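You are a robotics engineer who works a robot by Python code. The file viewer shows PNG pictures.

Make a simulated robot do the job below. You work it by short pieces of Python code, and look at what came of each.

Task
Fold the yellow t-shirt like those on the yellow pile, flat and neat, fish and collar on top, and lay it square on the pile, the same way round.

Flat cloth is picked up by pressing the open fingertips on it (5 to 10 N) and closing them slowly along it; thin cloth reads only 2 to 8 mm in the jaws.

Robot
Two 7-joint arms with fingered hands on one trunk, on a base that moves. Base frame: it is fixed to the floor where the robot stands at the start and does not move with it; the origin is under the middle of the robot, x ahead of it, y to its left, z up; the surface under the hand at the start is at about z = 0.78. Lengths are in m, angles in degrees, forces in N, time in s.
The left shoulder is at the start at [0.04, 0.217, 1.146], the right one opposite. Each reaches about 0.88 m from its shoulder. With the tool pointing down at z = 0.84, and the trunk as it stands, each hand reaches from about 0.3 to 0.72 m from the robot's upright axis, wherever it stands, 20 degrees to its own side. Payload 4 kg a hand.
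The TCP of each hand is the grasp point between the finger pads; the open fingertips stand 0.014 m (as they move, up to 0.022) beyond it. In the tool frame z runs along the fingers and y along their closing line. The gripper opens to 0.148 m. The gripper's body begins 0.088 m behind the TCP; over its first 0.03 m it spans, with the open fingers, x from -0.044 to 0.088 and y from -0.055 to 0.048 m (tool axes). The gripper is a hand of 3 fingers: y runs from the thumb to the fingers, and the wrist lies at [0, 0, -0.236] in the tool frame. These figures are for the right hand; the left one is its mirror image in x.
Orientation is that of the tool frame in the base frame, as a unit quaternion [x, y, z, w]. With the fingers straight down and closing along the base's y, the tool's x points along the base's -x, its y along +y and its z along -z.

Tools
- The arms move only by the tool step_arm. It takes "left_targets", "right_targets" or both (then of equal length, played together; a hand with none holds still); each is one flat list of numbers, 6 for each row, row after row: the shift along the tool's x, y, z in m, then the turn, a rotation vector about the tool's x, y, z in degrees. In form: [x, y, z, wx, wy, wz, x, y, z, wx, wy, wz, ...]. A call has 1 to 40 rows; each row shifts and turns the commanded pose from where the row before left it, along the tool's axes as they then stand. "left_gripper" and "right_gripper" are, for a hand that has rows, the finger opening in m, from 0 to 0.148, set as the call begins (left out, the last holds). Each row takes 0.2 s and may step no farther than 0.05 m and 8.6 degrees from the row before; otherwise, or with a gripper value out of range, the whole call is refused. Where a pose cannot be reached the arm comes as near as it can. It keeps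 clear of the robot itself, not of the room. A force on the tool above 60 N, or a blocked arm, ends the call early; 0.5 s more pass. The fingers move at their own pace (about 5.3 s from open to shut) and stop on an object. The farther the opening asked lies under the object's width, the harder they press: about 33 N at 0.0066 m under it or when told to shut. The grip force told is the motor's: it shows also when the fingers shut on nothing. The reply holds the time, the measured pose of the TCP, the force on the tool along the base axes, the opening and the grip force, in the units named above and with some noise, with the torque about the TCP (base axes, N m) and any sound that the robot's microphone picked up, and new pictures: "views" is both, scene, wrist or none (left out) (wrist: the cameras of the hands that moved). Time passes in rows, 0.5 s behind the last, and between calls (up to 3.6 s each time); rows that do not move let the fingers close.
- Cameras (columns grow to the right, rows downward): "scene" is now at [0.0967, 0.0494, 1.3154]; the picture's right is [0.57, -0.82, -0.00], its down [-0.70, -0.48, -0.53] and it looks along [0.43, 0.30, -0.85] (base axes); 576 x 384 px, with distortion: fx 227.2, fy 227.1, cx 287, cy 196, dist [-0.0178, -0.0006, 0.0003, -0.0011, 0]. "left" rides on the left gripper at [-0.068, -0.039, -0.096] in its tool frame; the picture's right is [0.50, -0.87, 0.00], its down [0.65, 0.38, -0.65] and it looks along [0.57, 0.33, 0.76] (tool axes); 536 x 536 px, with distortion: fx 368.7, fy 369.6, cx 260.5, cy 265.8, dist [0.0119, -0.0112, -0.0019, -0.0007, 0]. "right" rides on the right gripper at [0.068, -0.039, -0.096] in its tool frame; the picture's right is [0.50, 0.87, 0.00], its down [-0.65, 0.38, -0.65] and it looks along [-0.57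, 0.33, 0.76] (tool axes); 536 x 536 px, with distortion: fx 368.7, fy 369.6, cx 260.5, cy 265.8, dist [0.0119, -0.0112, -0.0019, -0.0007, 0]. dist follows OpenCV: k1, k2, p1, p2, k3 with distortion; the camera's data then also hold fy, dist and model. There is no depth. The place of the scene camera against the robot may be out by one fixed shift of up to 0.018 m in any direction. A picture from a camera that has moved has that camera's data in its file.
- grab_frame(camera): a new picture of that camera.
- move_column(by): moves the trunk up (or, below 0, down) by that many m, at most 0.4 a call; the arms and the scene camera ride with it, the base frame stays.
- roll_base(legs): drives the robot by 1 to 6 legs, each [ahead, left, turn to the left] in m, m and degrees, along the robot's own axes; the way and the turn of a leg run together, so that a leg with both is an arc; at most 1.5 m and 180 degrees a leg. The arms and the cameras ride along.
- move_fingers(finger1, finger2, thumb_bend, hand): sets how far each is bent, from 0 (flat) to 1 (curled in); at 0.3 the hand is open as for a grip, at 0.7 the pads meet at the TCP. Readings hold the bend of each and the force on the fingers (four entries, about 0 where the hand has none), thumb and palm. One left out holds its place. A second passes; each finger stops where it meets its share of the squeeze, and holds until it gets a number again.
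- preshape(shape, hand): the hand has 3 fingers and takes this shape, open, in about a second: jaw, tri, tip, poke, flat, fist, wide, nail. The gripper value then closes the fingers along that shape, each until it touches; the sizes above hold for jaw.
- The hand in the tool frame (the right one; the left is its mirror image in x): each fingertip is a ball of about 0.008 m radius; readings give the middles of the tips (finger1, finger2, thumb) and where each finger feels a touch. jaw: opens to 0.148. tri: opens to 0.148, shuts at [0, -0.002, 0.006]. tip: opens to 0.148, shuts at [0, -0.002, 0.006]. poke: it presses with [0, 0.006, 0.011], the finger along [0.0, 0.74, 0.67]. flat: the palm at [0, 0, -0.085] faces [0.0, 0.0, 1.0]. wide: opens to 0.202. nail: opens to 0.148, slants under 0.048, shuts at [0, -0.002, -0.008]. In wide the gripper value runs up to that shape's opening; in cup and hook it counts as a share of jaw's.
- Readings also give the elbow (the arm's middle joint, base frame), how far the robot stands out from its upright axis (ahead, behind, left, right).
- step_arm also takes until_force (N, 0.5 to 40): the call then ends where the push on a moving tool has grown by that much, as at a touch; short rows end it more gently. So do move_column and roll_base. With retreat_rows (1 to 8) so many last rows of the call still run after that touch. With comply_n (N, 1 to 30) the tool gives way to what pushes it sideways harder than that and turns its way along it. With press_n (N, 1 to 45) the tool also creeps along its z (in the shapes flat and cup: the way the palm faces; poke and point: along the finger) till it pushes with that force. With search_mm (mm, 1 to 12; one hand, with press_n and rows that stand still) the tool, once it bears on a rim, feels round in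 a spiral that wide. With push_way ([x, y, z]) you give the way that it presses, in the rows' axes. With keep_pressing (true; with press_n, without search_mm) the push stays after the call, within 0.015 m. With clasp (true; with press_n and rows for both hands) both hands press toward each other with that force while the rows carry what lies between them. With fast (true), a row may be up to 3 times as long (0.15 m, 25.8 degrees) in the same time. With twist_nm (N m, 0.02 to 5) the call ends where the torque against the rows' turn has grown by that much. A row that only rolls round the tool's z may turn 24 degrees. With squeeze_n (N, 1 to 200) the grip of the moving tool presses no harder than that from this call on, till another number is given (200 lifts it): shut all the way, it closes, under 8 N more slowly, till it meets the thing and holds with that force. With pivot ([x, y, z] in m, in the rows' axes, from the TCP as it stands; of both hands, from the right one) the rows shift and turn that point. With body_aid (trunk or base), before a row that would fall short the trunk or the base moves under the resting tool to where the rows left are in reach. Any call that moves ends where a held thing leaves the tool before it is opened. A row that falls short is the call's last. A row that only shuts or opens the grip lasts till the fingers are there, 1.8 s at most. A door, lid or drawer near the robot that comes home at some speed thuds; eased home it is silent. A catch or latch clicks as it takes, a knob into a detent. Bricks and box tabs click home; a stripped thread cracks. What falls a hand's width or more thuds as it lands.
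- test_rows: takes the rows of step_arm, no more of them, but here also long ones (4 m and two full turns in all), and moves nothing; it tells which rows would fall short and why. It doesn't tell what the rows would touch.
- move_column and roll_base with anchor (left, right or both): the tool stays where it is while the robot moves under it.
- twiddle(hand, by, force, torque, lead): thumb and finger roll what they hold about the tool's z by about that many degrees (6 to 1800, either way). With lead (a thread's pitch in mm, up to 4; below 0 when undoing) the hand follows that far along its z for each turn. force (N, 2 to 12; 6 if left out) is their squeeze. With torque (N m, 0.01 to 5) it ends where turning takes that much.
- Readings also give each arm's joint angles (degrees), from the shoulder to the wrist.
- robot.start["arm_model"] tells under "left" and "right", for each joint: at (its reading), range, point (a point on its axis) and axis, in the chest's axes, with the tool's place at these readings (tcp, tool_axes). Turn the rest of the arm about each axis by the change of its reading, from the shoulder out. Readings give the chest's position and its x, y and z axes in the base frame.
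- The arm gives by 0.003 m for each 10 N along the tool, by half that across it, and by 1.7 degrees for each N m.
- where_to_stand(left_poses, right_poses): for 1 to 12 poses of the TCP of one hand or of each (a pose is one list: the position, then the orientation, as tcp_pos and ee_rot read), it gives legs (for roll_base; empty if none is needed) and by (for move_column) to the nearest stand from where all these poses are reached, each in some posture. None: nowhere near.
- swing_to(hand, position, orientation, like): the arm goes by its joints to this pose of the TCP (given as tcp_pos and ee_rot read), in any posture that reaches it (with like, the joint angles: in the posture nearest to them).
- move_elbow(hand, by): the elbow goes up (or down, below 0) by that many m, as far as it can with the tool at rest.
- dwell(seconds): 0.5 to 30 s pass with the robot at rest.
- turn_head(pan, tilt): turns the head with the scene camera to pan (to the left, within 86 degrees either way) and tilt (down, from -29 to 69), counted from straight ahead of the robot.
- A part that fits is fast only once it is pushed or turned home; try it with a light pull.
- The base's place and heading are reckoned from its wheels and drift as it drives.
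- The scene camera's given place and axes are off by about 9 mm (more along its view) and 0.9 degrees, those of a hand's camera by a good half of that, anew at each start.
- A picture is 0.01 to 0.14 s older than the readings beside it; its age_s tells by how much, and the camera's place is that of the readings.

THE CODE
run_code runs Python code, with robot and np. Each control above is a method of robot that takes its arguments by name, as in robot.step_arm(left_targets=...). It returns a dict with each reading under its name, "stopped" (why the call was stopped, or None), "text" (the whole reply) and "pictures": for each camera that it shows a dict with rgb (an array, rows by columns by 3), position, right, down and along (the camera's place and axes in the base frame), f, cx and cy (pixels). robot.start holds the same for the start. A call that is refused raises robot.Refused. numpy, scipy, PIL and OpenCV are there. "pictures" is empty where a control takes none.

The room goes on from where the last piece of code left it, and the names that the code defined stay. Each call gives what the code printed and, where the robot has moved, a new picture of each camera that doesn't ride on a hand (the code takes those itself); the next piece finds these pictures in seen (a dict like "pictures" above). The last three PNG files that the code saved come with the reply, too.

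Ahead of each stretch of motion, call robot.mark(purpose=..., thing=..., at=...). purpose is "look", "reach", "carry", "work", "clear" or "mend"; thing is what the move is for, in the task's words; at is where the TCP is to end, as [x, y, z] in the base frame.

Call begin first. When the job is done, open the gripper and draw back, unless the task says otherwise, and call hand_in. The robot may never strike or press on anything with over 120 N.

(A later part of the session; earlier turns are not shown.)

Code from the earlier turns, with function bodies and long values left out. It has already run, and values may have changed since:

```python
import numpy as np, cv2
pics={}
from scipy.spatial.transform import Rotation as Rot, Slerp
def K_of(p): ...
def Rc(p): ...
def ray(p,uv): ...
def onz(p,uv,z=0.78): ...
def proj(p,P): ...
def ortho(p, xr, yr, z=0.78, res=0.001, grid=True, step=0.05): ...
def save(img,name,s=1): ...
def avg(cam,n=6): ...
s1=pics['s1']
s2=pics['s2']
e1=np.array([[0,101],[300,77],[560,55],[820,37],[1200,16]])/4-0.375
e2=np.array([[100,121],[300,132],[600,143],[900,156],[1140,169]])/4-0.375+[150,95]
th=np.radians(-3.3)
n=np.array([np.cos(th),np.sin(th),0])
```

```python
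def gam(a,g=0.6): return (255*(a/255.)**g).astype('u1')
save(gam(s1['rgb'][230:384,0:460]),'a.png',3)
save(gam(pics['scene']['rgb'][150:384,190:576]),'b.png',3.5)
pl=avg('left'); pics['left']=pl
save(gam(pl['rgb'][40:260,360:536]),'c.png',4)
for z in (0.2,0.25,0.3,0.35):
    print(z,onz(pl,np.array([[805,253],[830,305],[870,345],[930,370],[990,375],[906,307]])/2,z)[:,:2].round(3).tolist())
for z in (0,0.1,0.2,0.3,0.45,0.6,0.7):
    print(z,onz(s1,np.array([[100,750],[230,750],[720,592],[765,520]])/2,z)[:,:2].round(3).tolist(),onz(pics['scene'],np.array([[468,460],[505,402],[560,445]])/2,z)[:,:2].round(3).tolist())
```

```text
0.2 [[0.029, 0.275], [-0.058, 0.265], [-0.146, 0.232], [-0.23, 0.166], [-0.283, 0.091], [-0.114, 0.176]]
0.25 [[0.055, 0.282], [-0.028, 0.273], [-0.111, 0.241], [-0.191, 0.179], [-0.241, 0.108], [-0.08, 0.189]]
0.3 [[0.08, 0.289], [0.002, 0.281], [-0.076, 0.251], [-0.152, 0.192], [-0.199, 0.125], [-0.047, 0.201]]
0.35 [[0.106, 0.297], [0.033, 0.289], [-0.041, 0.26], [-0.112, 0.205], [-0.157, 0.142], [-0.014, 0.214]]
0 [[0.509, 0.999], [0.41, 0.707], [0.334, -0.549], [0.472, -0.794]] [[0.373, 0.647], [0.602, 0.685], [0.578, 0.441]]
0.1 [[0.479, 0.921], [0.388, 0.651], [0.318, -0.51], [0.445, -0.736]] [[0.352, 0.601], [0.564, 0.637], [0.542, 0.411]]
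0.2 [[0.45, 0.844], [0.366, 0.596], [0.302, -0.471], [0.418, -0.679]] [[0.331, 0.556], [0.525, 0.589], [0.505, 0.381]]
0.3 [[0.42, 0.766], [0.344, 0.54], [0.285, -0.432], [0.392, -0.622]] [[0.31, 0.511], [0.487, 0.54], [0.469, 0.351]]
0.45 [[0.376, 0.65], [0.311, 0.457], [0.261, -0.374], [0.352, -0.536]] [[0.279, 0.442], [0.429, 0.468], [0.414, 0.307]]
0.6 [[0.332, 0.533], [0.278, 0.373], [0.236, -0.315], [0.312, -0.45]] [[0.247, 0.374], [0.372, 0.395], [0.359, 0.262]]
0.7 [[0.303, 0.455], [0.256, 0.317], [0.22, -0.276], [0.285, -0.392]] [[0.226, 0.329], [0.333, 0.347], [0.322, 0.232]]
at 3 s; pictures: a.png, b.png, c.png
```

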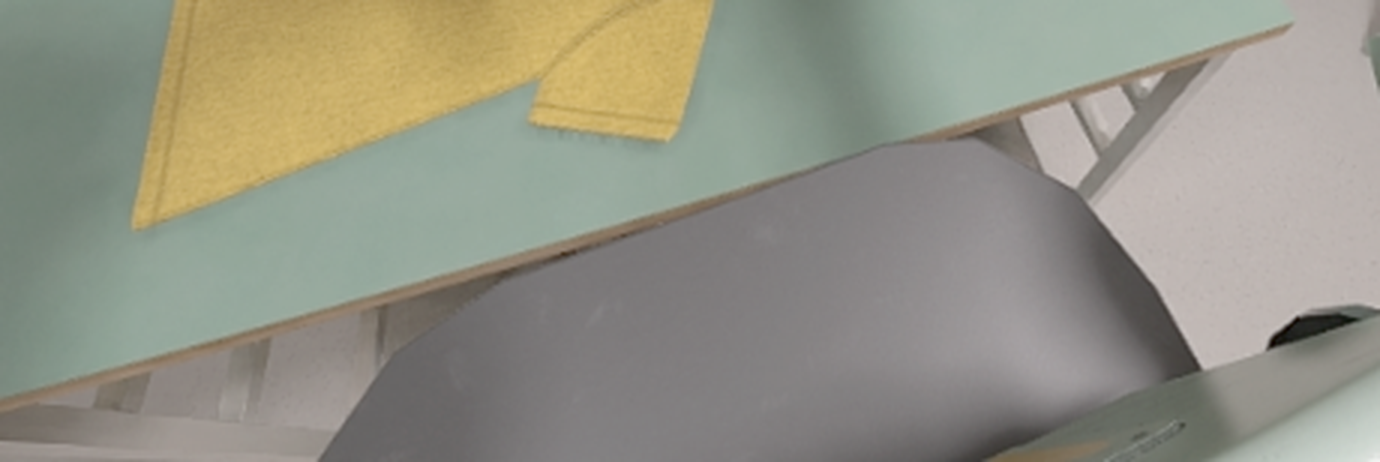

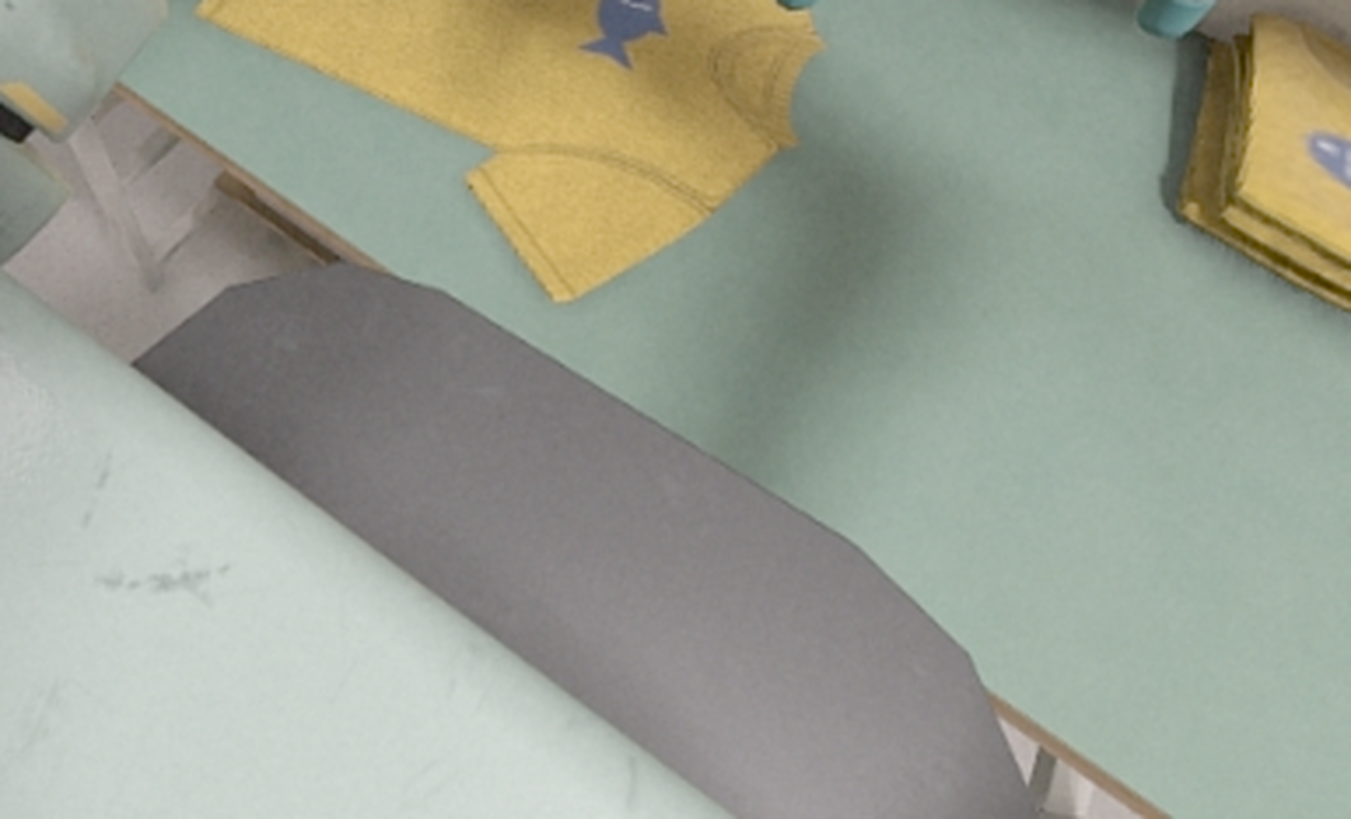

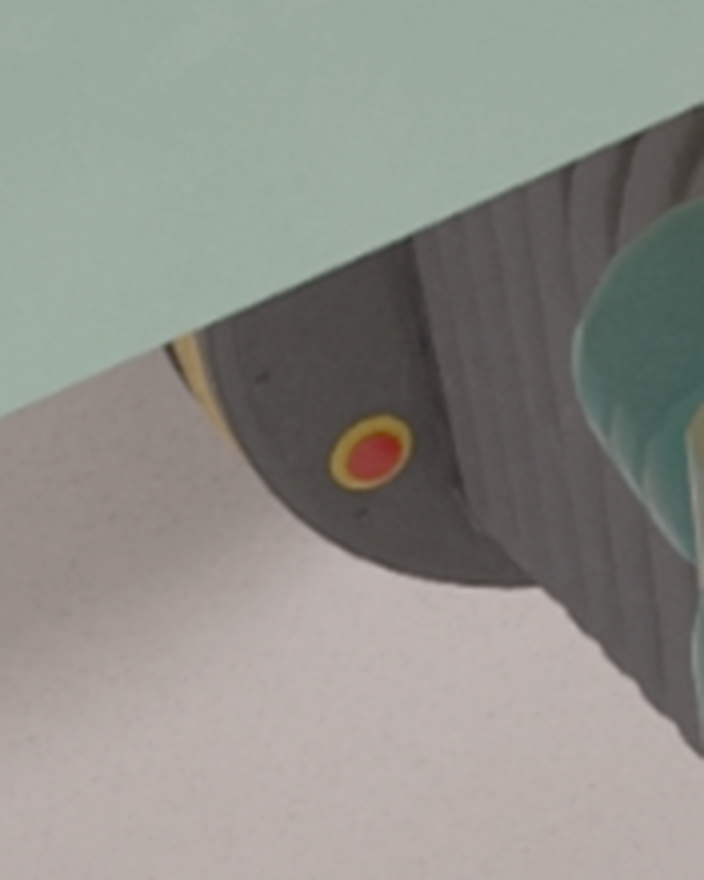

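```python
pr=avg('right'); pics['right']=pr
save(ortho(pr,(0.33,0.95),(-0.1,0.52),res=0.0005,step=0.02),'a.png')
save(ortho(s2,(0.33,0.95),(-0.1,0.52),res=0.0005,step=0.02),'b.png')
D=ray(s2,[[855/2.5,122/2.5],[735/2.5,210/2.5]]);o=s2['position'];print(o+D*((0.45-o[0])/D[:,0])[:,None])
print('column foot',onz(pl,[[462.5,100],[480,172.5]],0.2))
import inspect
print([m for m in dir(robot) if not m.startswith('_')])
print(robot.test_rows(right_targets=[0,0,0.1,0,0,90],left_targets=[0,0,0.1,0,0,90]))
print(robot.test_rows(right_targets=[0,0,0.1,0,0,-90],left_targets=[0,0,0.1,0,0,-90]))
```

```text
[[ 0.45       -0.02476884  1.38097805]
 [ 0.45        0.02887492  1.34445737]]
column foot [[ 0.01835034  0.12756235  0.2       ]
 [-0.21054914  0.12162995  0.2       ]]
['Refused', 'start']
{'stopped': None, 'text': 'right hand would fall short: row 1 (row 1: joint 5, 6, 7 at its end (1 is at the shoulder); short by 0.024 m and 21.0 degrees; another posture of the arm reaches the last pose; with body_aid the robot looks for a place from which the rows are in reach)\nleft fingertips at the last pose, as now bent (base frame): [[0.496, 0.384, 0.96], [0.496, 0.526, 0.961], [0.373, 0.455, 0.961]]\nright fingertips at the last pose, as now bent (base frame): [[0.492, 0.052, 0.986], [0.49, -0.09, 0.985], [0.368, -0.018, 0.986]]', 'right hand would fall short': 'row 1 (row 1: joint 5, 6, 7 at its end (1 is at the shoulder); short by 0.024 m and 21.0 degrees; another posture of the arm reaches the last pose; with body_aid the robot looks for a place from which the rows are in reach)', 'left fingertips at the last pose, as now bent (base frame)': [[0.496, 0.384, 0.96], [0.496, 0.526, 0.961], [0.373, 0.455, 0.961]], 'right fingertips at the last pose, as now bent (base frame)': [[0.492, 0.052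, 0.986], [0.49, -0.09, 0.985], [0.368, -0.018, 0.986]], 'pictures': {}}
{'stopped': None, 'text': 'every row is in reach\nleft fingertips at the last pose, as now bent (base frame): [[0.414, 0.526, 0.961], [0.414, 0.384, 0.96], [0.537, 0.455, 0.961]]\nright fingertips at the last pose, as now bent (base frame): [[0.408, -0.089, 0.985], [0.41, 0.053, 0.986], [0.532, -0.02, 0.985]]', 'every row is in reach': '', 'left fingertips at the last pose, as now bent (base frame)': [[0.414, 0.526, 0.961], [0.414, 0.384, 0.96], [0.537, 0.455, 0.961]], 'right fingertips at the last pose, as now bent (base frame)': [[0.408, -0.089, 0.985], [0.41, 0.053, 0.986], [0.532, -0.02, 0.985]], 'pictures': {}}
at 3 s; pictures: scene, a.png, b.png
```

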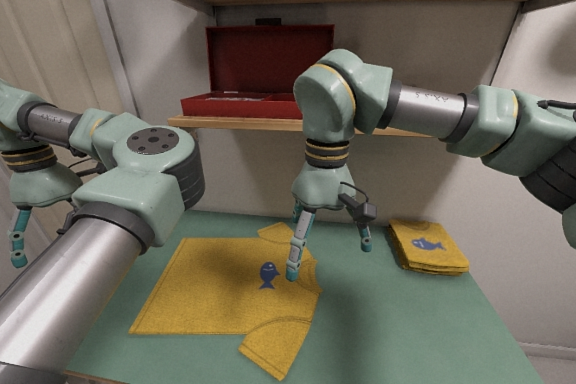

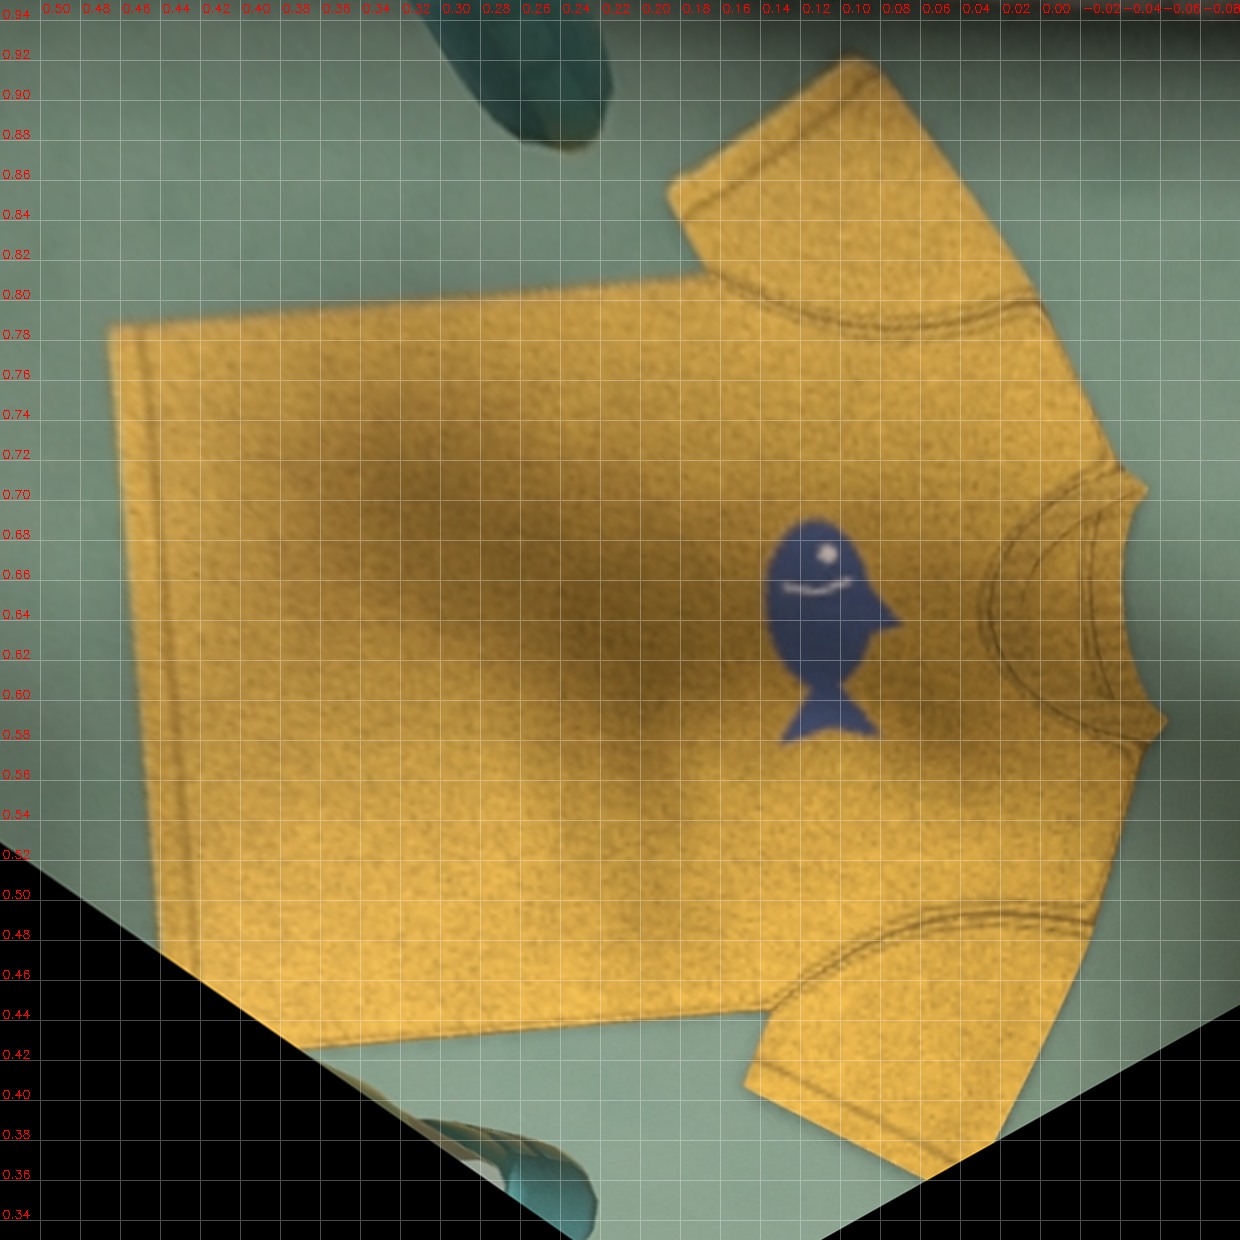

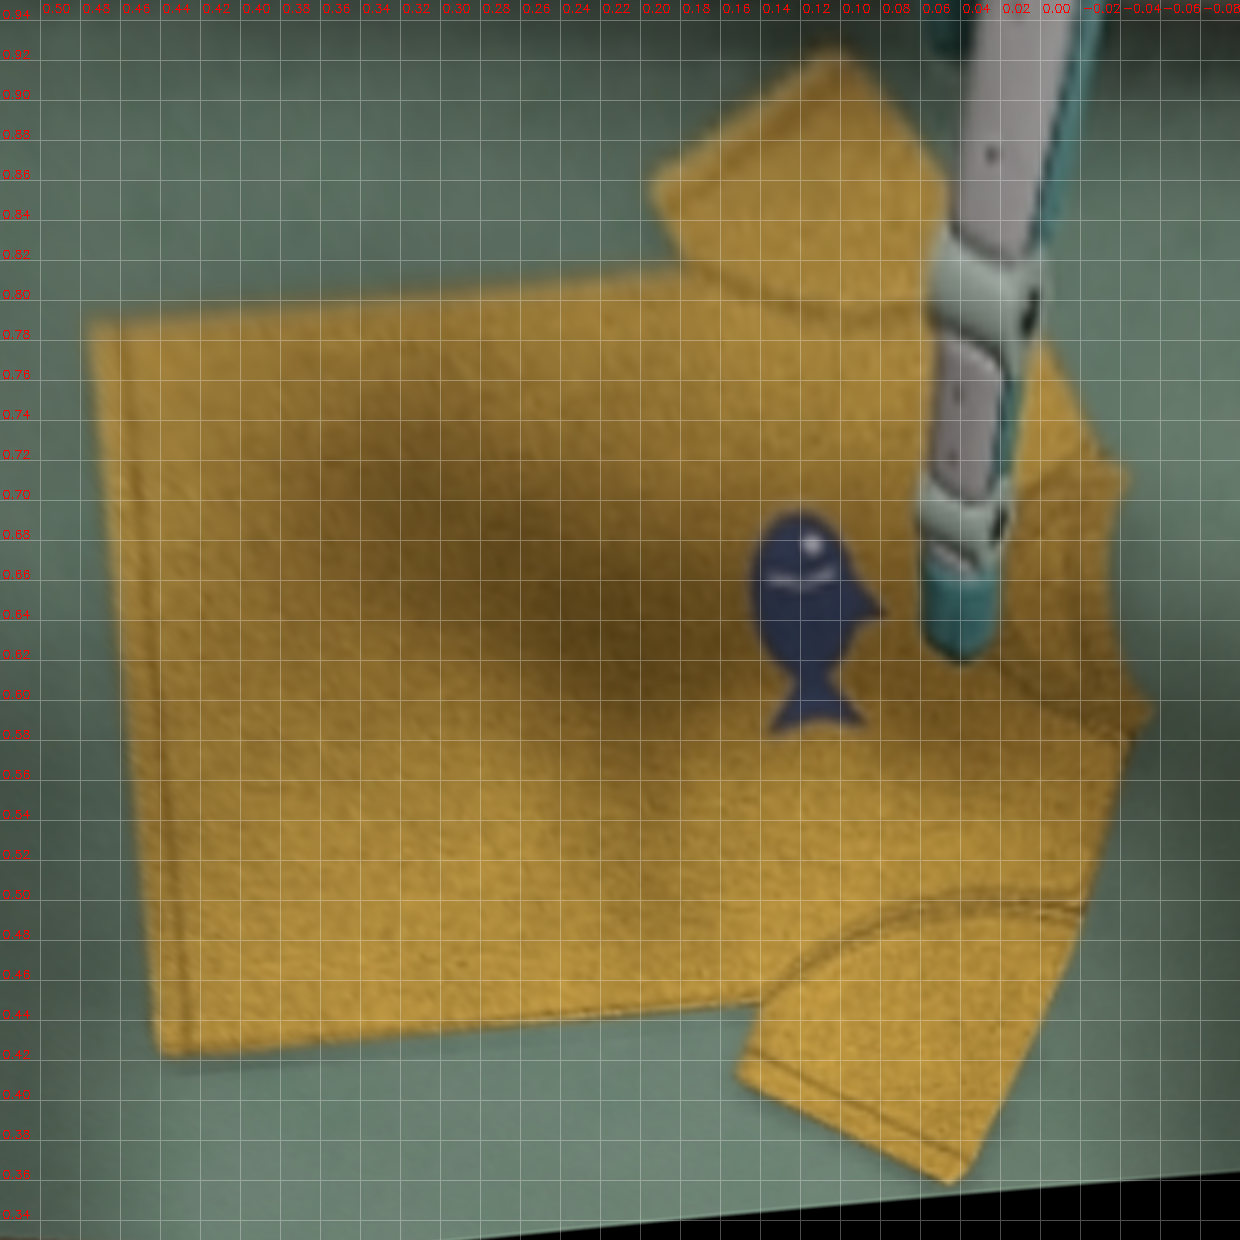

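```python
def tri(obs):
    A=np.zeros((3,3));b=np.zeros(3)
    for p,uv in obs:
        d=ray(p,[uv])[0];M=np.eye(3)-np.outer(d,d);A+=M;b+=M@np.array(p['position'])
    X=np.linalg.solve(A,b)
    return X,[np.round(proj(p,X)[0]-uv,1) for p,uv in obs]
s0=pics['scene']
print(tri([(s0,np.array([632,465])/2),(s1,np.array([350,640])/2)]))
print(tri([(s0,np.array([868,608])/2),(s1,np.array([600,555])/2)]))
print(tri([(s0,np.array([935,672])/2),(s1,np.array([650,550])/2)]))
ST=dict(robot.start)
def upd(r):
    for k,v in r.items():
        if k not in('pictures',): ST[k]=v
    return r
def pose(h): return np.array(ST[h+'_tcp_pos'],float),Rot.from_quat(ST[h+'_ee_rot'])
def down(ydir_deg,tilt=0,tdir=0):
    # tool z down, tool y at azimuth ydir; then fingers tilted by tilt toward azimuth tdir
    a=np.radians(ydir_deg); y=np.array([np.cos(a),np.sin(a),0]); z=np.array([0,0,-1.]); x=np.cross(y,z)
    R=Rot.from_matrix(np.c_[x,y,z]); t=np.radians(tdir)
    ax=np.cross([0,0,-1.],[np.cos(t),np.sin(t),0])
    return Rot.from_rotvec(ax*np.radians(tilt))*R
def rows(start,poses):
    p,R=start;out=[]
    for q,S in poses:
        out+=list(R.inv().apply(q-p))+list(np.degrees((R.inv()*S).as_rotvec())); p,R=q,S
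    return [float(x) for x in out]
from scipy.interpolate import PchipInterpolator, CubicSpline
def ease(n,k=0.25):
    t=(np.arange(n)+0.5)/n; v=np.minimum(1,np.minimum(t,1-t)/k*0.75+0.25) if k>0 else np.ones(n)
    return np.cumsum(v)/v.sum()
def paths(WL,WR,v=0.035,w=7.0,n=None,k=0.25):
    # WL, WR: way poses (first = start), equal count or None; smooth curves, shared timing
    Ws=[W for W in(WL,WR) if W]
    m=len(Ws[0]); seg=np.zeros(m-1)
    for W in Ws:
        for i in range(m-1):
            seg[i]=max(seg[i],np.linalg.norm(W[i+1][0]-W[i][0])/v,np.degrees((W[i][1].inv()*W[i+1][1]).magnitude())/w,1e-3)
    s=np.r_[0,np.cumsum(seg)]
    if n is None: n=max(1,int(np.ceil(s[-1]*(1+0.85*k))))
    u=np.clip(ease(n,k)*s[-1],0,s[-1])
    out=[]
    for W in(WL,WR):
        if not W: out.append(None);continue
        P=PchipInterpolator(s,np.array([a for a,b in W]))(u)
        S=Slerp(s,Rot.concatenate([b for a,b in W]))(u)
        out.append([(P[i],S[i]) for i in range(n)])
    return out
def show(r=None):
    if r is not None: print('stopped:',r['stopped'],'t',r.get('time'))
    for h in('left','right'):
        print(h,ST[h+'_tcp_pos'],'z-axis',pose(h)[1].apply([0,0,1]).round(2),'F',ST[h+'_contact_force'],'open',ST[h+'_opening'],'grip',ST[h+'_finger_force'],'q',ST[h+'_joint angles'],'elb',ST[h+'_elbow'])
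    print('base',ST['robot x, y, heading'],'chest',ST['chest position'])
    if r is not None:
        known=set(robot.start.keys())
        for k in r:
            if k not in known: print('  ',k,':',r[k])
def play(PL,PR,**kw):
    a={}
    if PL: a['left_targets']=rows(pose('left'),PL)
    if PR: a['right_targets']=rows(pose('right'),PR)
    r=upd(robot.step_arm(**a,**kw)); return r
def test(PL,PR):
    a={}
    if PL: a['left_targets']=rows(pose('left'),PL)
    if PR: a['right_targets']=rows(pose('right'),PR)
    t=robot.test_rows(**a)['text']
    print('\n'.join(l for l in t.split('\n') if 'fingertips at' not in l))
V=lambda *a: np.array(a,float)
O=V(0.603,0.4495,0.78); A_=V(0.0878,-0.9961,0); W_=V(0.9961,0.0878,0)
gL=O+0.036*A_+(-0.100-0.007)*W_; gR=O+0.443*A_+(-0.100-0.007)*W_
print(gL,gR)
R1=down(185.0)
up=lambda p,h:p+V(0,0,h)
# whole of step 1 as a test (base shift taken out of the late poses)
Rl=down(176.7)
TL=[(up(gL,.1),R1),(up(gL,.02),R1),(up(gL,.2),R1),(V(.36,.29,1.17),Rl),(V(.5,.29,.95),Rl),(V(.645,.29,.81),Rl)]
TR=[(up(gR,.1),R1),(up(gR,.02),R1),(up(gR,.2),R1),(V(.34,-.117,1.17),Rl),(V(.48,-.117,.95),Rl),(V(.622,-.117,.81),Rl)]
test(TL,TR)
```

```text
(array([0.23750832, 0.09191905, 0.97472325]), [array([-0.3,  1.5]), array([-0.9, -1.4])])
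(array([ 0.23301579, -0.09282411,  0.98409501]), [array([-0. ,  3.6]), array([-2. , -2.3])])
(array([ 0.21307999, -0.12414717,  1.00928647]), [array([-0. ,  1.3]), array([-0.6, -0.8])])
[0.4995781 0.4042458 0.78     ] [ 0.5353127 -0.0011669  0.78     ]
left hand would fall short: row 5, 6 (row 5: the arm would meet the robot's body; short by 0.137 m and 0.0 degrees; another posture of the arm reaches the last pose; with body_aid the robot looks for a place from which the rows are in reach)
at 3 s; pictures: scene
```

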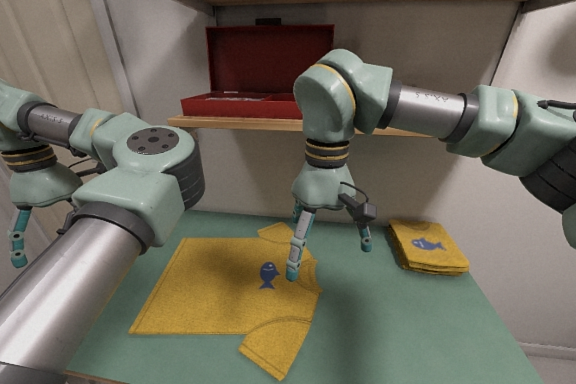

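```python
from scipy.optimize import least_squares
AM=robot.start['arm_model']
def rodr(ax,t):
    K=np.array([[0,-ax[2],ax[1]],[ax[2],0,-ax[0]],[-ax[1],ax[0],0]]);return np.eye(3)+np.sin(t)*K+(1-np.cos(t))*K@K
MOD={}
for h in AM:
    m=AM[h]; ax=np.array(m['axis']);ax/=np.linalg.norm(ax,axis=1)[:,None]
    T=np.array(m['tool_axes']).T;u,s,vt=np.linalg.svd(T)
    MOD[h]=dict(at=np.array(m['at']),rng=np.array(m['range']),pt=np.array(m['point']),ax=ax,tcp=np.array(m['tcp']),T=u@vt)
def fk(h,q):
    m=MOD[h];R=np.eye(3);t=np.zeros(3);pts=[];axs=[]
    for i in range(7):
        pts.append(R@m['pt'][i]+t);axs.append(R@m['ax'][i])
        Ri=rodr(m['ax'][i],np.radians(q[i]-m['at'][i]));ti=m['pt'][i]-Ri@m['pt'][i]
        t=R@ti+t;R=R@Ri
    return R@m['tcp']+t,R@m['T'],np.array(pts),np.array(axs)
def chest(bx=0,by=0,hd=0,cz=1.145):
    Rz=Rot.from_euler('z',hd,degrees=True)
    return V(bx,by,cz)+Rz.apply([0.008,0,0]),Rz.as_matrix()
def ik(h,P,R,q0,ch,it=80,margin=0,qpref=None):
    c,Cm=ch;p=Cm.T@(P-c);Rt=Cm.T@R.as_matrix();q=np.array(q0,float);m=MOD[h]
    lo=m['rng'][:,0]+margin;hi=m['rng'][:,1]-margin
    for k in range(it):
        x,T,pts,axs=fk(h,q)
        e=np.r_[p-x,0.3*Rot.from_matrix(Rt@T.T).as_rotvec()]
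        if np.linalg.norm(e)<2e-4: break
        J=np.r_[np.cross(axs,x-pts).T,0.3*axs.T]
        dq=J.T@np.linalg.solve(J@J.T+2e-4*np.eye(6),e)
        blk=((q<=lo)&(dq<0))|((q>=hi)&(dq>0))
        if blk.any():
            J[:,blk]=0;dq=J.T@np.linalg.solve(J@J.T+2e-4*np.eye(6),e)
        dq=np.degrees(dq);dq*=min(1,20/max(1e-9,np.abs(dq).max()))
        q=np.clip(q+dq,lo,hi)
    x,T,pts,axs=fk(h,q)
    return q,np.linalg.norm(e),pts@Cm.T+c
def sols(h,P,R,ch,n=60,seed=0):
    rg=np.random.default_rng(seed);m=MOD[h];out=[]
    for i in range(n):
        q0=m['rng'][:,0]+rg.random(7)*(m['rng'][:,1]-m['rng'][:,0])
        q,e,pts=ik(h,P,R,q0,ch,it=60)
        if e<1e-3: out.append((q,pts))
    return out
def mrg(h,q): m=MOD[h];return np.minimum(q-m['rng'][:,0],m['rng'][:,1]-q).min()
np.set_printoptions(suppress=True,linewidth=170)
for h,g in(('left',gL),('right',gR)):
  for yd in (185,5):
    S=sols(h,up(g,.02),down(yd),chest())
    S.sort(key=lambda s:(np.sign(s[0][5]),s[1][3][1]))
    print(h,yd)
    for q,pts in S[::2]: print(q.round(0),'elb',pts[3].round(2),'m',round(mrg(h,q)))
```

```text
left 185
[  76.  -15.   89.   88.  -44. -105.  145.] elb [0.39 0.15 1.06] m 8
[ 85. -14. 104.  88. -59. -89. 136.] elb [0.4  0.15 1.11] m 9
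[  60.  -12.   65.   88.  -11. -133.  168.] elb [0.36 0.17 0.98] m 4
[  53.   -7.   52.   88.   15. -152. -170.] elb [0.34 0.19 0.94] m 2
[  36.   36.  -12.   88.  116. -164.  -91.] elb [0.24 0.43 0.92] m 0
[  42.   47.  -30.   88.  109. -137. -104.] elb [0.24 0.47 0.97] m 27
[  70.  -15.   80.   88.   71.  115. -104.] elb [0.38 0.15 1.03] m 8
[  52.   -7.   52.   88.   69.  153. -117.] elb [0.34 0.19 0.94] m 11
[  49.   -5.   46.   88.   64.  163. -123.] elb [0.33 0.21 0.93] m 1
[  49.   -5.   46.   88.   64.  164. -124.] elb [0.33 0.21 0.92] m 0
[107.   0. 143.  88.  48.  48. -74.] elb [0.4  0.24 1.23] m 4
[ 38.  40. -17.  88. 163. 153. -46.] elb [0.24 0.44 0.94] m 1
[-66. 139.  20.  88. -72.  47.  14.] elb [0.31 0.45 1.24] m 0
[-66. 139.  20.  88. -72.  48.  14.] elb [0.31 0.45 1.24] m 0
[  52.   54.  -51.   88. -151.  118.   -9.] elb [0.24 0.5  1.02] m 13
[  90.   58. -112.   88. -112.   81.   12.] elb [0.26 0.51 1.14] m 35
[  64.   58.  -71.   88. -136.  104.    1.] elb [0.24 0.51 1.06] m 28
left 5
[  52.   -7.   51.   88.   19. -155.   13.] elb [0.34 0.2  0.94] m 9
[  50.   -5.   47.   88.   31. -163.   23.] elb [0.34 0.21 0.93] m 1
[ 109.    2.  146.   88. -112.  -45.  -47.] elb [0.39 0.25 1.24] m 1
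[  38.   40.  -18.   88.  111. -152.   82.] elb [0.24 0.45 0.94] m 12
[-66. 139.  20.  88. 133. -47.  38.] elb [0.31 0.45 1.24] m 0
[  40.   44.  -24.   88.  109. -143.   78.] elb [0.24 0.46 0.96] m 21
[ 107.   50. -142.   88.  122.  -62.   50.] elb [0.29 0.48 1.2 ] m 5
[ 80.  59. -97.  88. 112. -90.  62.] elb [0.25 0.51 1.11] m 50
[ 98.  -9. 124.  88.  61.  67.  93.] elb [0.41 0.18 1.18] m 14
[ 49.  -5.  46.  88.  64. 164.  56.] elb [0.33 0.21 0.92] m 0
[ 49.  -5.  46.  88.  64. 164.  56.] elb [0.33 0.21 0.92] m 0
[107.   0. 143.  88.  48.  48. 106.] elb [0.4  0.24 1.23] m 4
[ 37.  39. -15.  88. 158. 156. 130.] elb [0.24 0.44 0.93] m 6
[ -65.  140.   18.   88.  -69.   46. -167.] elb [0.31 0.44 1.24] m 1
[  46.   51.  -39.   88. -163.  127.  162.] elb [0.24 0.49 0.99] m 1
[ 100.   54. -129.   88. -102.   71. -165.] elb [0.27 0.5  1.17] m 7
[  84.   59. -102.   88. -118.   87. -170.] elb [0.26 0.51 1.12] m 2
right 185
[  55.    0.  -48.   75.  100. -147.  -75.] elb [ 0.35 -0.2   0.95] m 17
[  49.   -6.  -35.   75.  100. -164.  -70.] elb [ 0.33 -0.16  0.93] m 0
[  75.    9.  -87.   75. -138.  106.   28.] elb [ 0.4  -0.24  1.06] m 26
[  85.    8. -103.   75. -118.   90.   36.] elb [ 0.41 -0.24  1.11] m 31
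[  64.    6.  -67.   75. -164.  125.   12.] elb [ 0.38 -0.23  1.  ] m 0
[ 101.   -1. -134.   75.  -80.   61.   41.] elb [ 0.4  -0.19  1.19] m 13
right 5
[ 79.   9. -93.  75. 111. -99.  93.] elb [ 0.4  -0.24  1.08] m 32
[ 81.   9. -97.  75. 113. -96.  92.] elb [ 0.4  -0.24  1.09] m 32
[  61.    5.  -61.   75.  103. -132.  102.] elb [ 0.37 -0.22  0.98] m 28
[  50.   -4.  -39.   75.  100. -159.  109.] elb [ 0.34 -0.17  0.93] m 5
[  75.    9.  -86.   75. -139.  107. -153.] elb [ 0.4  -0.24  1.05] m 19
[  64.    6.  -68.   75. -164.  125. -168.] elb [ 0.38 -0.23  1.  ] m 0
[ 103.   -4. -140.   75.  -70.   56. -141.] elb [ 0.4  -0.17  1.21] m 7
at 3 s; pictures: none, as the robot has not moved
```

```python
ch=chest()
q0=np.array(ST['left_joint angles'])
for hgt in (0.14,0.25):
  for seed in ([90,58,-112,88,-112,81,12],[80,59,-97,88,112,-90,-118]):
    q1,e,pts=ik('left',up(gL,hgt),R1,seed,ch)
    print(hgt,q1.round(0),e)
    for t in np.linspace(0,1,9):
        x,T,pts,_=fk('left',q0+(q1-q0)*t)
        print('  tcp',(x+ch[0]).round(2),'wrist',(pts[5]+ch[0]).round(2),'elb',(pts[3]+ch[0]).round(2),'z',T[:,2].round(1))
print(robot.where_to_stand(left_poses=[list(up(gL,.02))+list(R1.as_quat())],right_poses=[list(up(gR,.02))+list(R1.as_quat())]))
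Rq=list(down(176.7).as_quat())
print(robot.where_to_stand(right_poses=[[0.82,-0.42,0.85]+Rq]))
```

```text
0.14 [ 106.   59. -113.   92. -112.   97.    5.] 6.537438506821301e-06
  tcp [0.45 0.45 1.07] wrist [0.45 0.45 1.31] elb [0.39 0.19 1.24] z [ 0.  0. -1.]
  tcp [0.4  0.63 1.24] wrist [0.38 0.47 1.41] elb [0.39 0.24 1.26] z [ 0.1  0.7 -0.7]
  tcp [0.29 0.67 1.47] wrist [0.33 0.43 1.49] elb [0.38 0.28 1.26] z [-0.2  1.  -0.1]
  tcp [0.22 0.53 1.68] wrist [0.31 0.37 1.54] elb [0.37 0.32 1.27] z [-0.4  0.7  0.6]
  tcp [0.28 0.29 1.76] wrist [0.34 0.3  1.54] elb [0.36 0.36 1.26] z [-0.3 -0.1  1. ]
  tcp [0.45 0.11 1.66] wrist [0.4  0.27 1.49] elb [0.34 0.4  1.25] z [ 0.2 -0.7  0.7]
  tcp [0.62 0.09 1.41] wrist [0.46 0.27 1.4 ] elb [0.32 0.44 1.24] z [ 0.7 -0.8  0. ]
  tcp [0.64 0.23 1.12] wrist [0.5  0.32 1.29] elb [0.29 0.48 1.22] z [ 0.6 -0.4 -0.7]
  tcp [0.5  0.4  0.92] wrist [0.5  0.4  1.16] elb [0.25 0.52 1.19] z [ 0.  0. -1.]
0.14 [  95.   61.  -97.   92.  127. -107. -110.] 5.222159201554238e-06
  tcp [0.45 0.45 1.07] wrist [0.45 0.45 1.31] elb [0.39 0.19 1.24] z [ 0.  0. -1.]
  tcp [0.48 0.56 1.2 ] wrist [0.39 0.48 1.4 ] elb [0.39 0.24 1.25] z [ 0.4  0.4 -0.8]
  tcp [0.48 0.61 1.36] wrist [0.34 0.45 1.47] elb [0.39 0.29 1.25] z [ 0.6  0.7 -0.5]
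  tcp [0.5  0.57 1.49] wrist [0.33 0.4  1.51] elb [0.38 0.33 1.24] z [ 0.7  0.7 -0.1]
  tcp [0.55 0.47 1.53] wrist [0.35 0.35 1.51] elb [0.36 0.37 1.23] z [0.8 0.5 0.1]
  tcp [0.63 0.39 1.46] wrist [0.4  0.31 1.47] elb [0.34 0.41 1.22] z [ 0.9  0.3 -0. ]
  tcp [0.67 0.35 1.29] wrist [0.46 0.31 1.39] elb [0.32 0.45 1.2 ] z [ 0.9  0.2 -0.4]
  tcp [0.63 0.37 1.09] wrist [0.5  0.34 1.28] elb [0.29 0.49 1.18] z [ 0.5  0.1 -0.8]
  tcp [0.5  0.4  0.92] wrist [0.5  0.4  1.16] elb [0.25 0.52 1.16] z [ 0.  0. -1.]
0.25 [ 120.   57. -114.   88. -111.  113.   -4.] 2.946801249138481e-06
  tcp [0.45 0.45 1.07] wrist [0.45 0.45 1.31] elb [0.39 0.19 1.24] z [ 0.  0. -1.]
  tcp [0.41 0.63 1.26] wrist [0.38 0.47 1.42] elb [0.39 0.24 1.27] z [ 0.1  0.7 -0.7]
  tcp [0.28 0.66 1.51] wrist [0.31 0.43 1.51] elb [0.38 0.28 1.28] z [-0.1  1.  -0. ]
  tcp [0.19 0.51 1.72] wrist [0.28 0.36 1.56] elb [0.36 0.32 1.3 ] z [-0.4  0.6  0.7]
  tcp [0.23 0.26 1.79] wrist [0.3  0.3  1.57] elb [0.34 0.36 1.3 ] z [-0.3 -0.2  0.9]
  tcp [0.41 0.09 1.69] wrist [0.35 0.26 1.54] elb [0.32 0.39 1.3 ] z [ 0.2 -0.7  0.6]
  tcp [0.58 0.09 1.46] wrist [0.42 0.27 1.48] elb [0.3  0.43 1.29] z [ 0.7 -0.7 -0.1]
  tcp [0.62 0.24 1.21] wrist [0.48 0.32 1.38] elb [0.27 0.47 1.27] z [ 0.6 -0.3 -0.7]
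  tcp [0.5  0.4  1.03] wrist [0.5  0.4  1.27] elb [0.24 0.51 1.25] z [ 0.  0. -1.]
0.25 [ 109.   59.  -98.   88.  143. -123. -103.] 3.3870057477393388e-06
  tcp [0.45 0.45 1.07] wrist [0.45 0.45 1.31] elb [0.39 0.19 1.24] z [ 0.  0. -1.]
  tcp [0.48 0.55 1.21] wrist [0.38 0.47 1.41] elb [0.39 0.24 1.26] z [ 0.4  0.3 -0.8]
  tcp [0.48 0.59 1.38] wrist [0.33 0.45 1.49] elb [0.38 0.28 1.27] z [ 0.7  0.6 -0.5]
  tcp [0.49 0.55 1.52] wrist [0.3  0.4  1.54] elb [0.37 0.33 1.27] z [ 0.8  0.6 -0.1]
  tcp [0.52 0.45 1.57] wrist [0.32 0.34 1.55] elb [0.35 0.36 1.27] z [0.9 0.5 0.1]
  tcp [0.59 0.37 1.51] wrist [0.36 0.3  1.53] elb [0.33 0.4  1.27] z [ 1.   0.3 -0.1]
  tcp [0.63 0.35 1.36] wrist [0.42 0.3  1.47] elb [0.31 0.44 1.25] z [ 0.9  0.2 -0.5]
  tcp [0.6  0.37 1.18] wrist [0.48 0.34 1.38] elb [0.28 0.48 1.24] z [ 0.5  0.2 -0.8]
  tcp [0.5  0.4  1.03] wrist [0.5  0.4  1.27] elb [0.25 0.51 1.22] z [ 0.  0. -1.]
{'stopped': None, 'text': 'legs: [[0.075, 0.0, 0.0]]\nby: 0.0', 'legs': [[0.075, 0.0, 0.0]], 'by': 0.0, 'pictures': {}}
{'stopped': None, 'text': 'legs: [[0.075, -0.225, 0.0], [0.0, 0.0, 60.0]]\nby: -0.2', 'legs': [[0.075, -0.225, 0.0], [0.0, 0.0, 60.0]], 'by': -0.2, 'pictures': {}}
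at 3 s; pictures: scene
```

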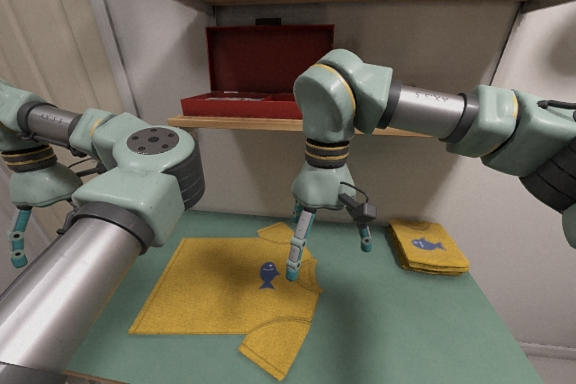

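```python
robot.mark(purpose='reach',thing='yellow t-shirt, near fold line at the hem',at=list(up(gL,0.016)))
tgt=up(gL,0.20)+V(-0.03,0.01,0)
for seed in ([106,59,-113,92,-112,97,5],[95,61,-97,92,127,-107,-110]):
    q1,e,pts=ik('left',tgt,R1,seed,ch)
    try:
        r=upd(robot.swing_to(hand='left',position=[float(x) for x in tgt],orientation=[float(x) for x in R1.as_quat()],like=[float(x) for x in q1]))
        show(r);break
    except robot.Refused as ex: print('refused',q1.round(0),ex)
```

```text
refused [ 116.   64. -114.   97. -113.  107.    2.] it found no way there; nothing moved
stopped: None t 10.7
left [0.4698, 0.4144, 0.9799] z-axis [-0.  0. -1.] F [0.0, 0.4, 0.0] open 0.1479 grip 0.0 q [105.5, 65.0, -98.2, 97.6, 136.1, -116.8, -103.5] elb [0.216, 0.535, 1.191]
right [0.4519, -0.0182, 1.0902] z-axis [-0.01  0.   -1.  ] F [0.4, -0.2, 0.0] open 0.1479 grip 0.0 q [110.9, 15.6, -85.4, 93.8, -110.8, 121.7, 129.5] elb [0.375, -0.286, 1.277]
base [0.0008, 0.0016, -0.2] chest [0.0051, 0.0019, 1.1459]
at 11 s; pictures: scene
```

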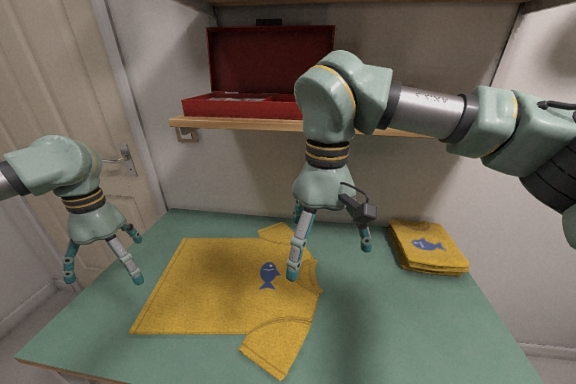

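```python
pl1=avg('left'); pics['l1']=pl1
save(pl1['rgb'],'a.png',2)
save(ortho(pl1,(0.25,0.75),(0.05,0.55),res=0.0005,step=0.02),'b.png')
TL=[(up(gL,.1),R1),(up(gL,.02),R1),(up(gL,.2),R1),(V(.38,.29,1.17),Rl),(V(.5,.29,.95),Rl),(V(.645,.29,.81),Rl)]
TR=[(up(gR,.1),R1),(up(gR,.02),R1),(up(gR,.2),R1),(V(.36,-.117,1.17),Rl),(V(.48,-.117,.95),Rl),(V(.622,-.117,.81),Rl)]
test(TL,TR)
```

```text
left hand would fall short: row 4 (row 4: joint 5 at its end (1 is at the shoulder); short by 0.024 m and 1.0 degrees; another posture of the arm reaches the last pose; with body_aid the robot looks for a place from which the rows are in reach)
at 11 s; pictures: scene, a.png, b.png
```

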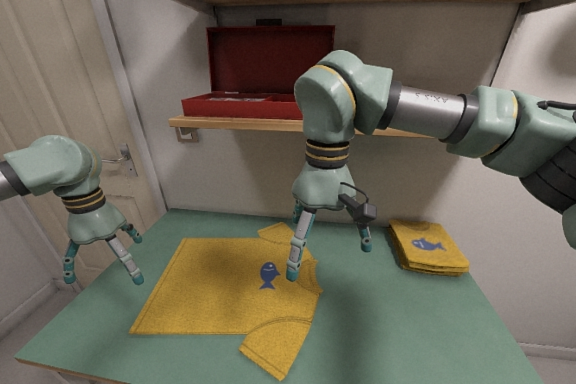

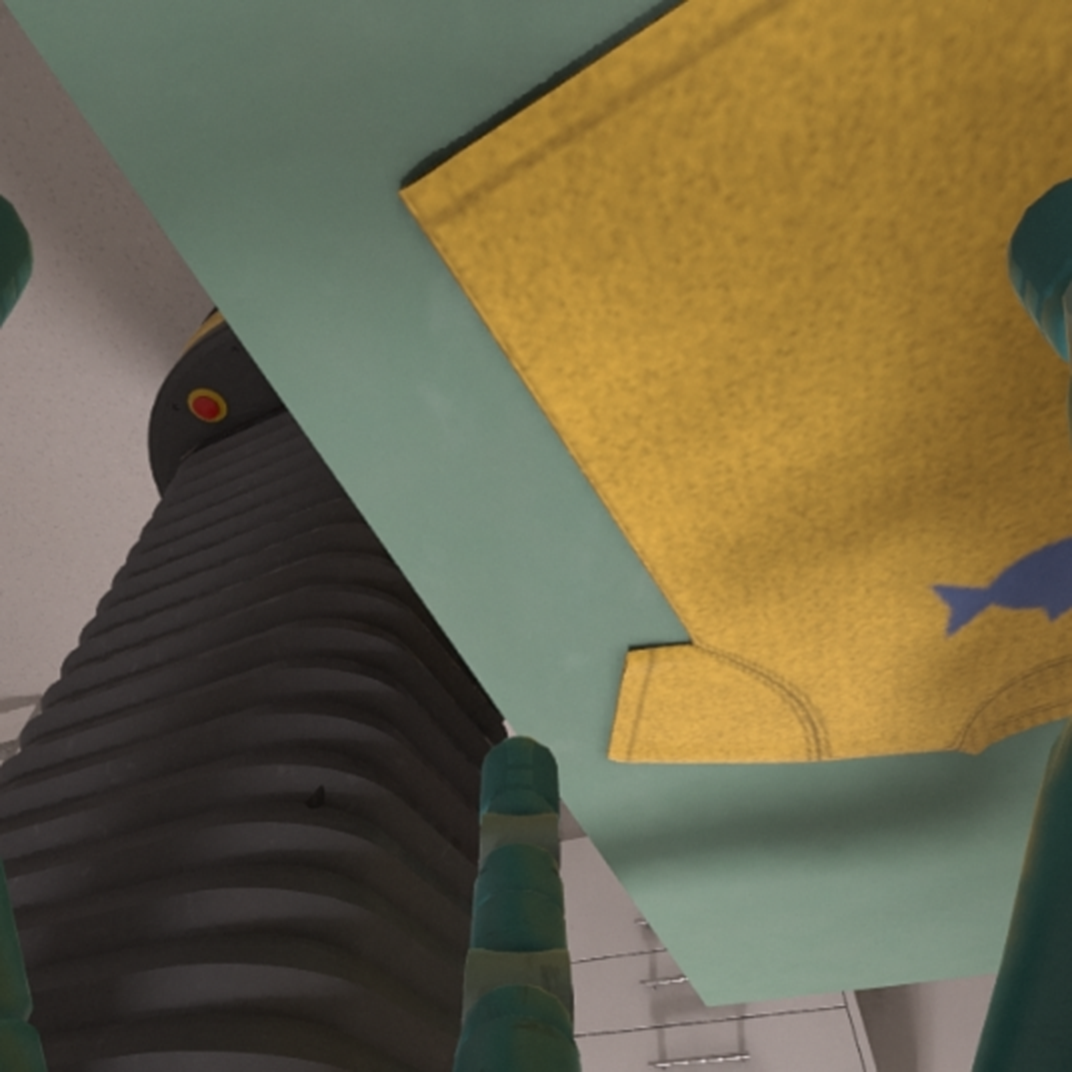

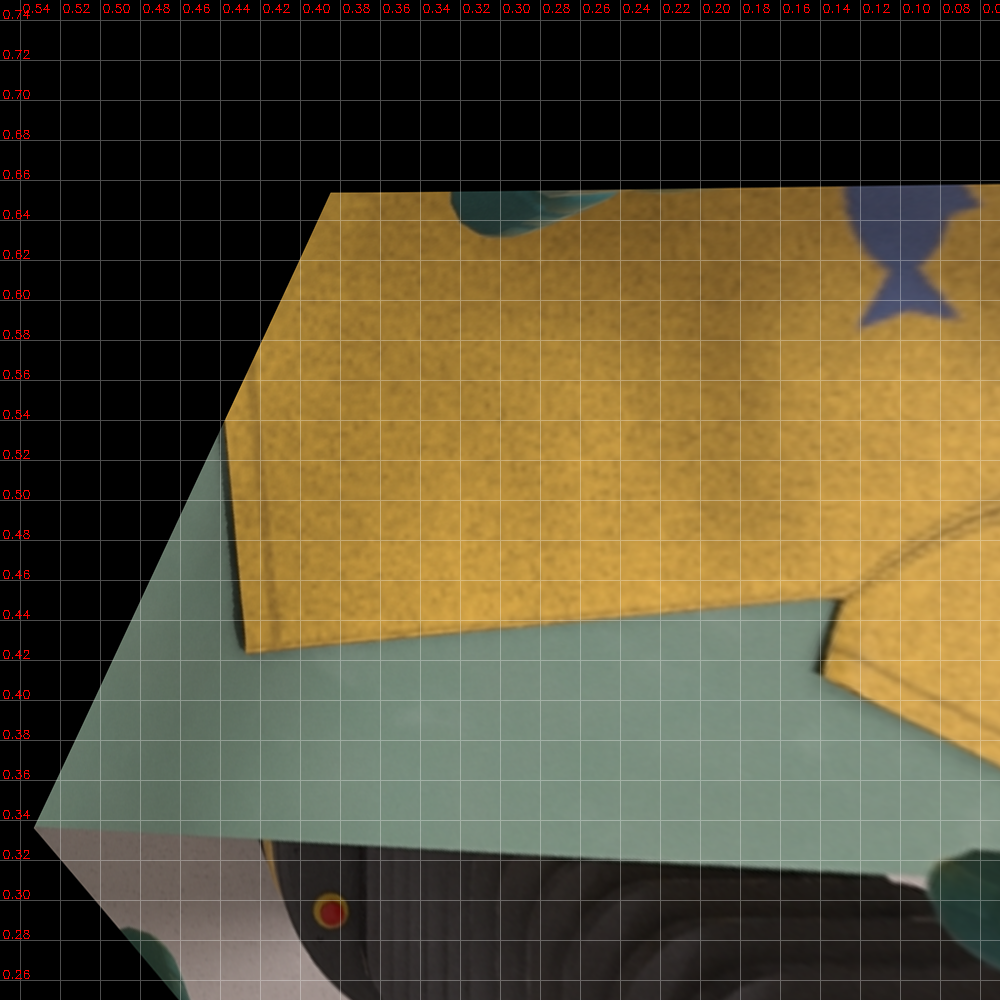

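```python
D=ray(pl1,np.array([[505,725],[475,860],[440,625]])/2);o=pl1['position']
for yy in(-0.06,-0.1): print((o+D*((yy-o[1])/D[:,1])[:,None]).round(3))
O=V(0.606,0.4465,0.78)
gL=O+0.037*A_+(-0.100-0.008)*W_; gR=O+0.441*A_+(-0.100-0.008)*W_
PL,PR=paths([pose('left'),(up(gL,0.075),R1)],[pose('right'),(up(gR,0.075),R1)],n=18)
test(PL,PR)
robot.mark(purpose='reach',thing='yellow t-shirt, near fold line at hem and shoulder',at=list(up(gR,0.02)))
r=play(PL,PR,left_gripper=0.05,right_gripper=0.05);show(r)
print(ST['left_fingertips'],ST['right_fingertips'],ST['left_bend'])
pl2=avg('left');pr2=avg('right')
save(np.hstack([pl2['rgb'],pr2['rgb']]),'a.png',1.5)
save(np.hstack([ortho(pl2,(0.38,0.66),(0.22,0.50),z=0.783,res=0.0004,step=0.02),ortho(pr2,(0.38,0.66),(-0.09,0.19),z=0.783,res=0.0004,step=0.02)]),'b.png')
```

```text
[[ 0.229 -0.06   0.656]
 [ 0.204 -0.06   0.784]
 [ 0.14  -0.06   0.493]]
[[ 0.209 -0.1    0.626]
 [ 0.182 -0.1    0.762]
 [ 0.113 -0.1    0.451]]
every row is in reach
stopped: None t 15.0
left [0.5024, 0.3995, 0.8551] z-axis [ 0.   -0.01 -1.  ] F [0.1, -0.1, -0.2] open 0.0496 grip 0.1 q [86.8, 60.3, -94.9, 92.0, 118.1, -98.3, -113.1] elb [0.247, 0.519, 1.132]
right [0.5378, -0.0014, 0.8556] z-axis [ 0. -0. -1.] F [0.4, -0.6, 0.1] open 0.049 grip 0.0 q [92.2, 9.1, -103.8, 78.6, -113.0, 91.9, 36.7] elb [0.405, -0.245, 1.153]
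base [0.0008, 0.0016, -0.2] chest [0.0056, 0.0021, 1.1459]
   left joints allow a turn about the tool's z of : [60.0, -300.0]
   right joints allow a turn about the tool's z of : [160.0, -210.0]
[[-0.0291, 0.0177, 0.0066], [0.0291, 0.0166, 0.0063], [0.0002, -0.0327, 0.0056]] [[0.029, 0.0163, 0.0059], [-0.0281, 0.0161, 0.0052], [-0.001, -0.0328, 0.0067]] [0.56, 0.56, 0.57]
at 15 s; pictures: scene, a.png, b.png
```

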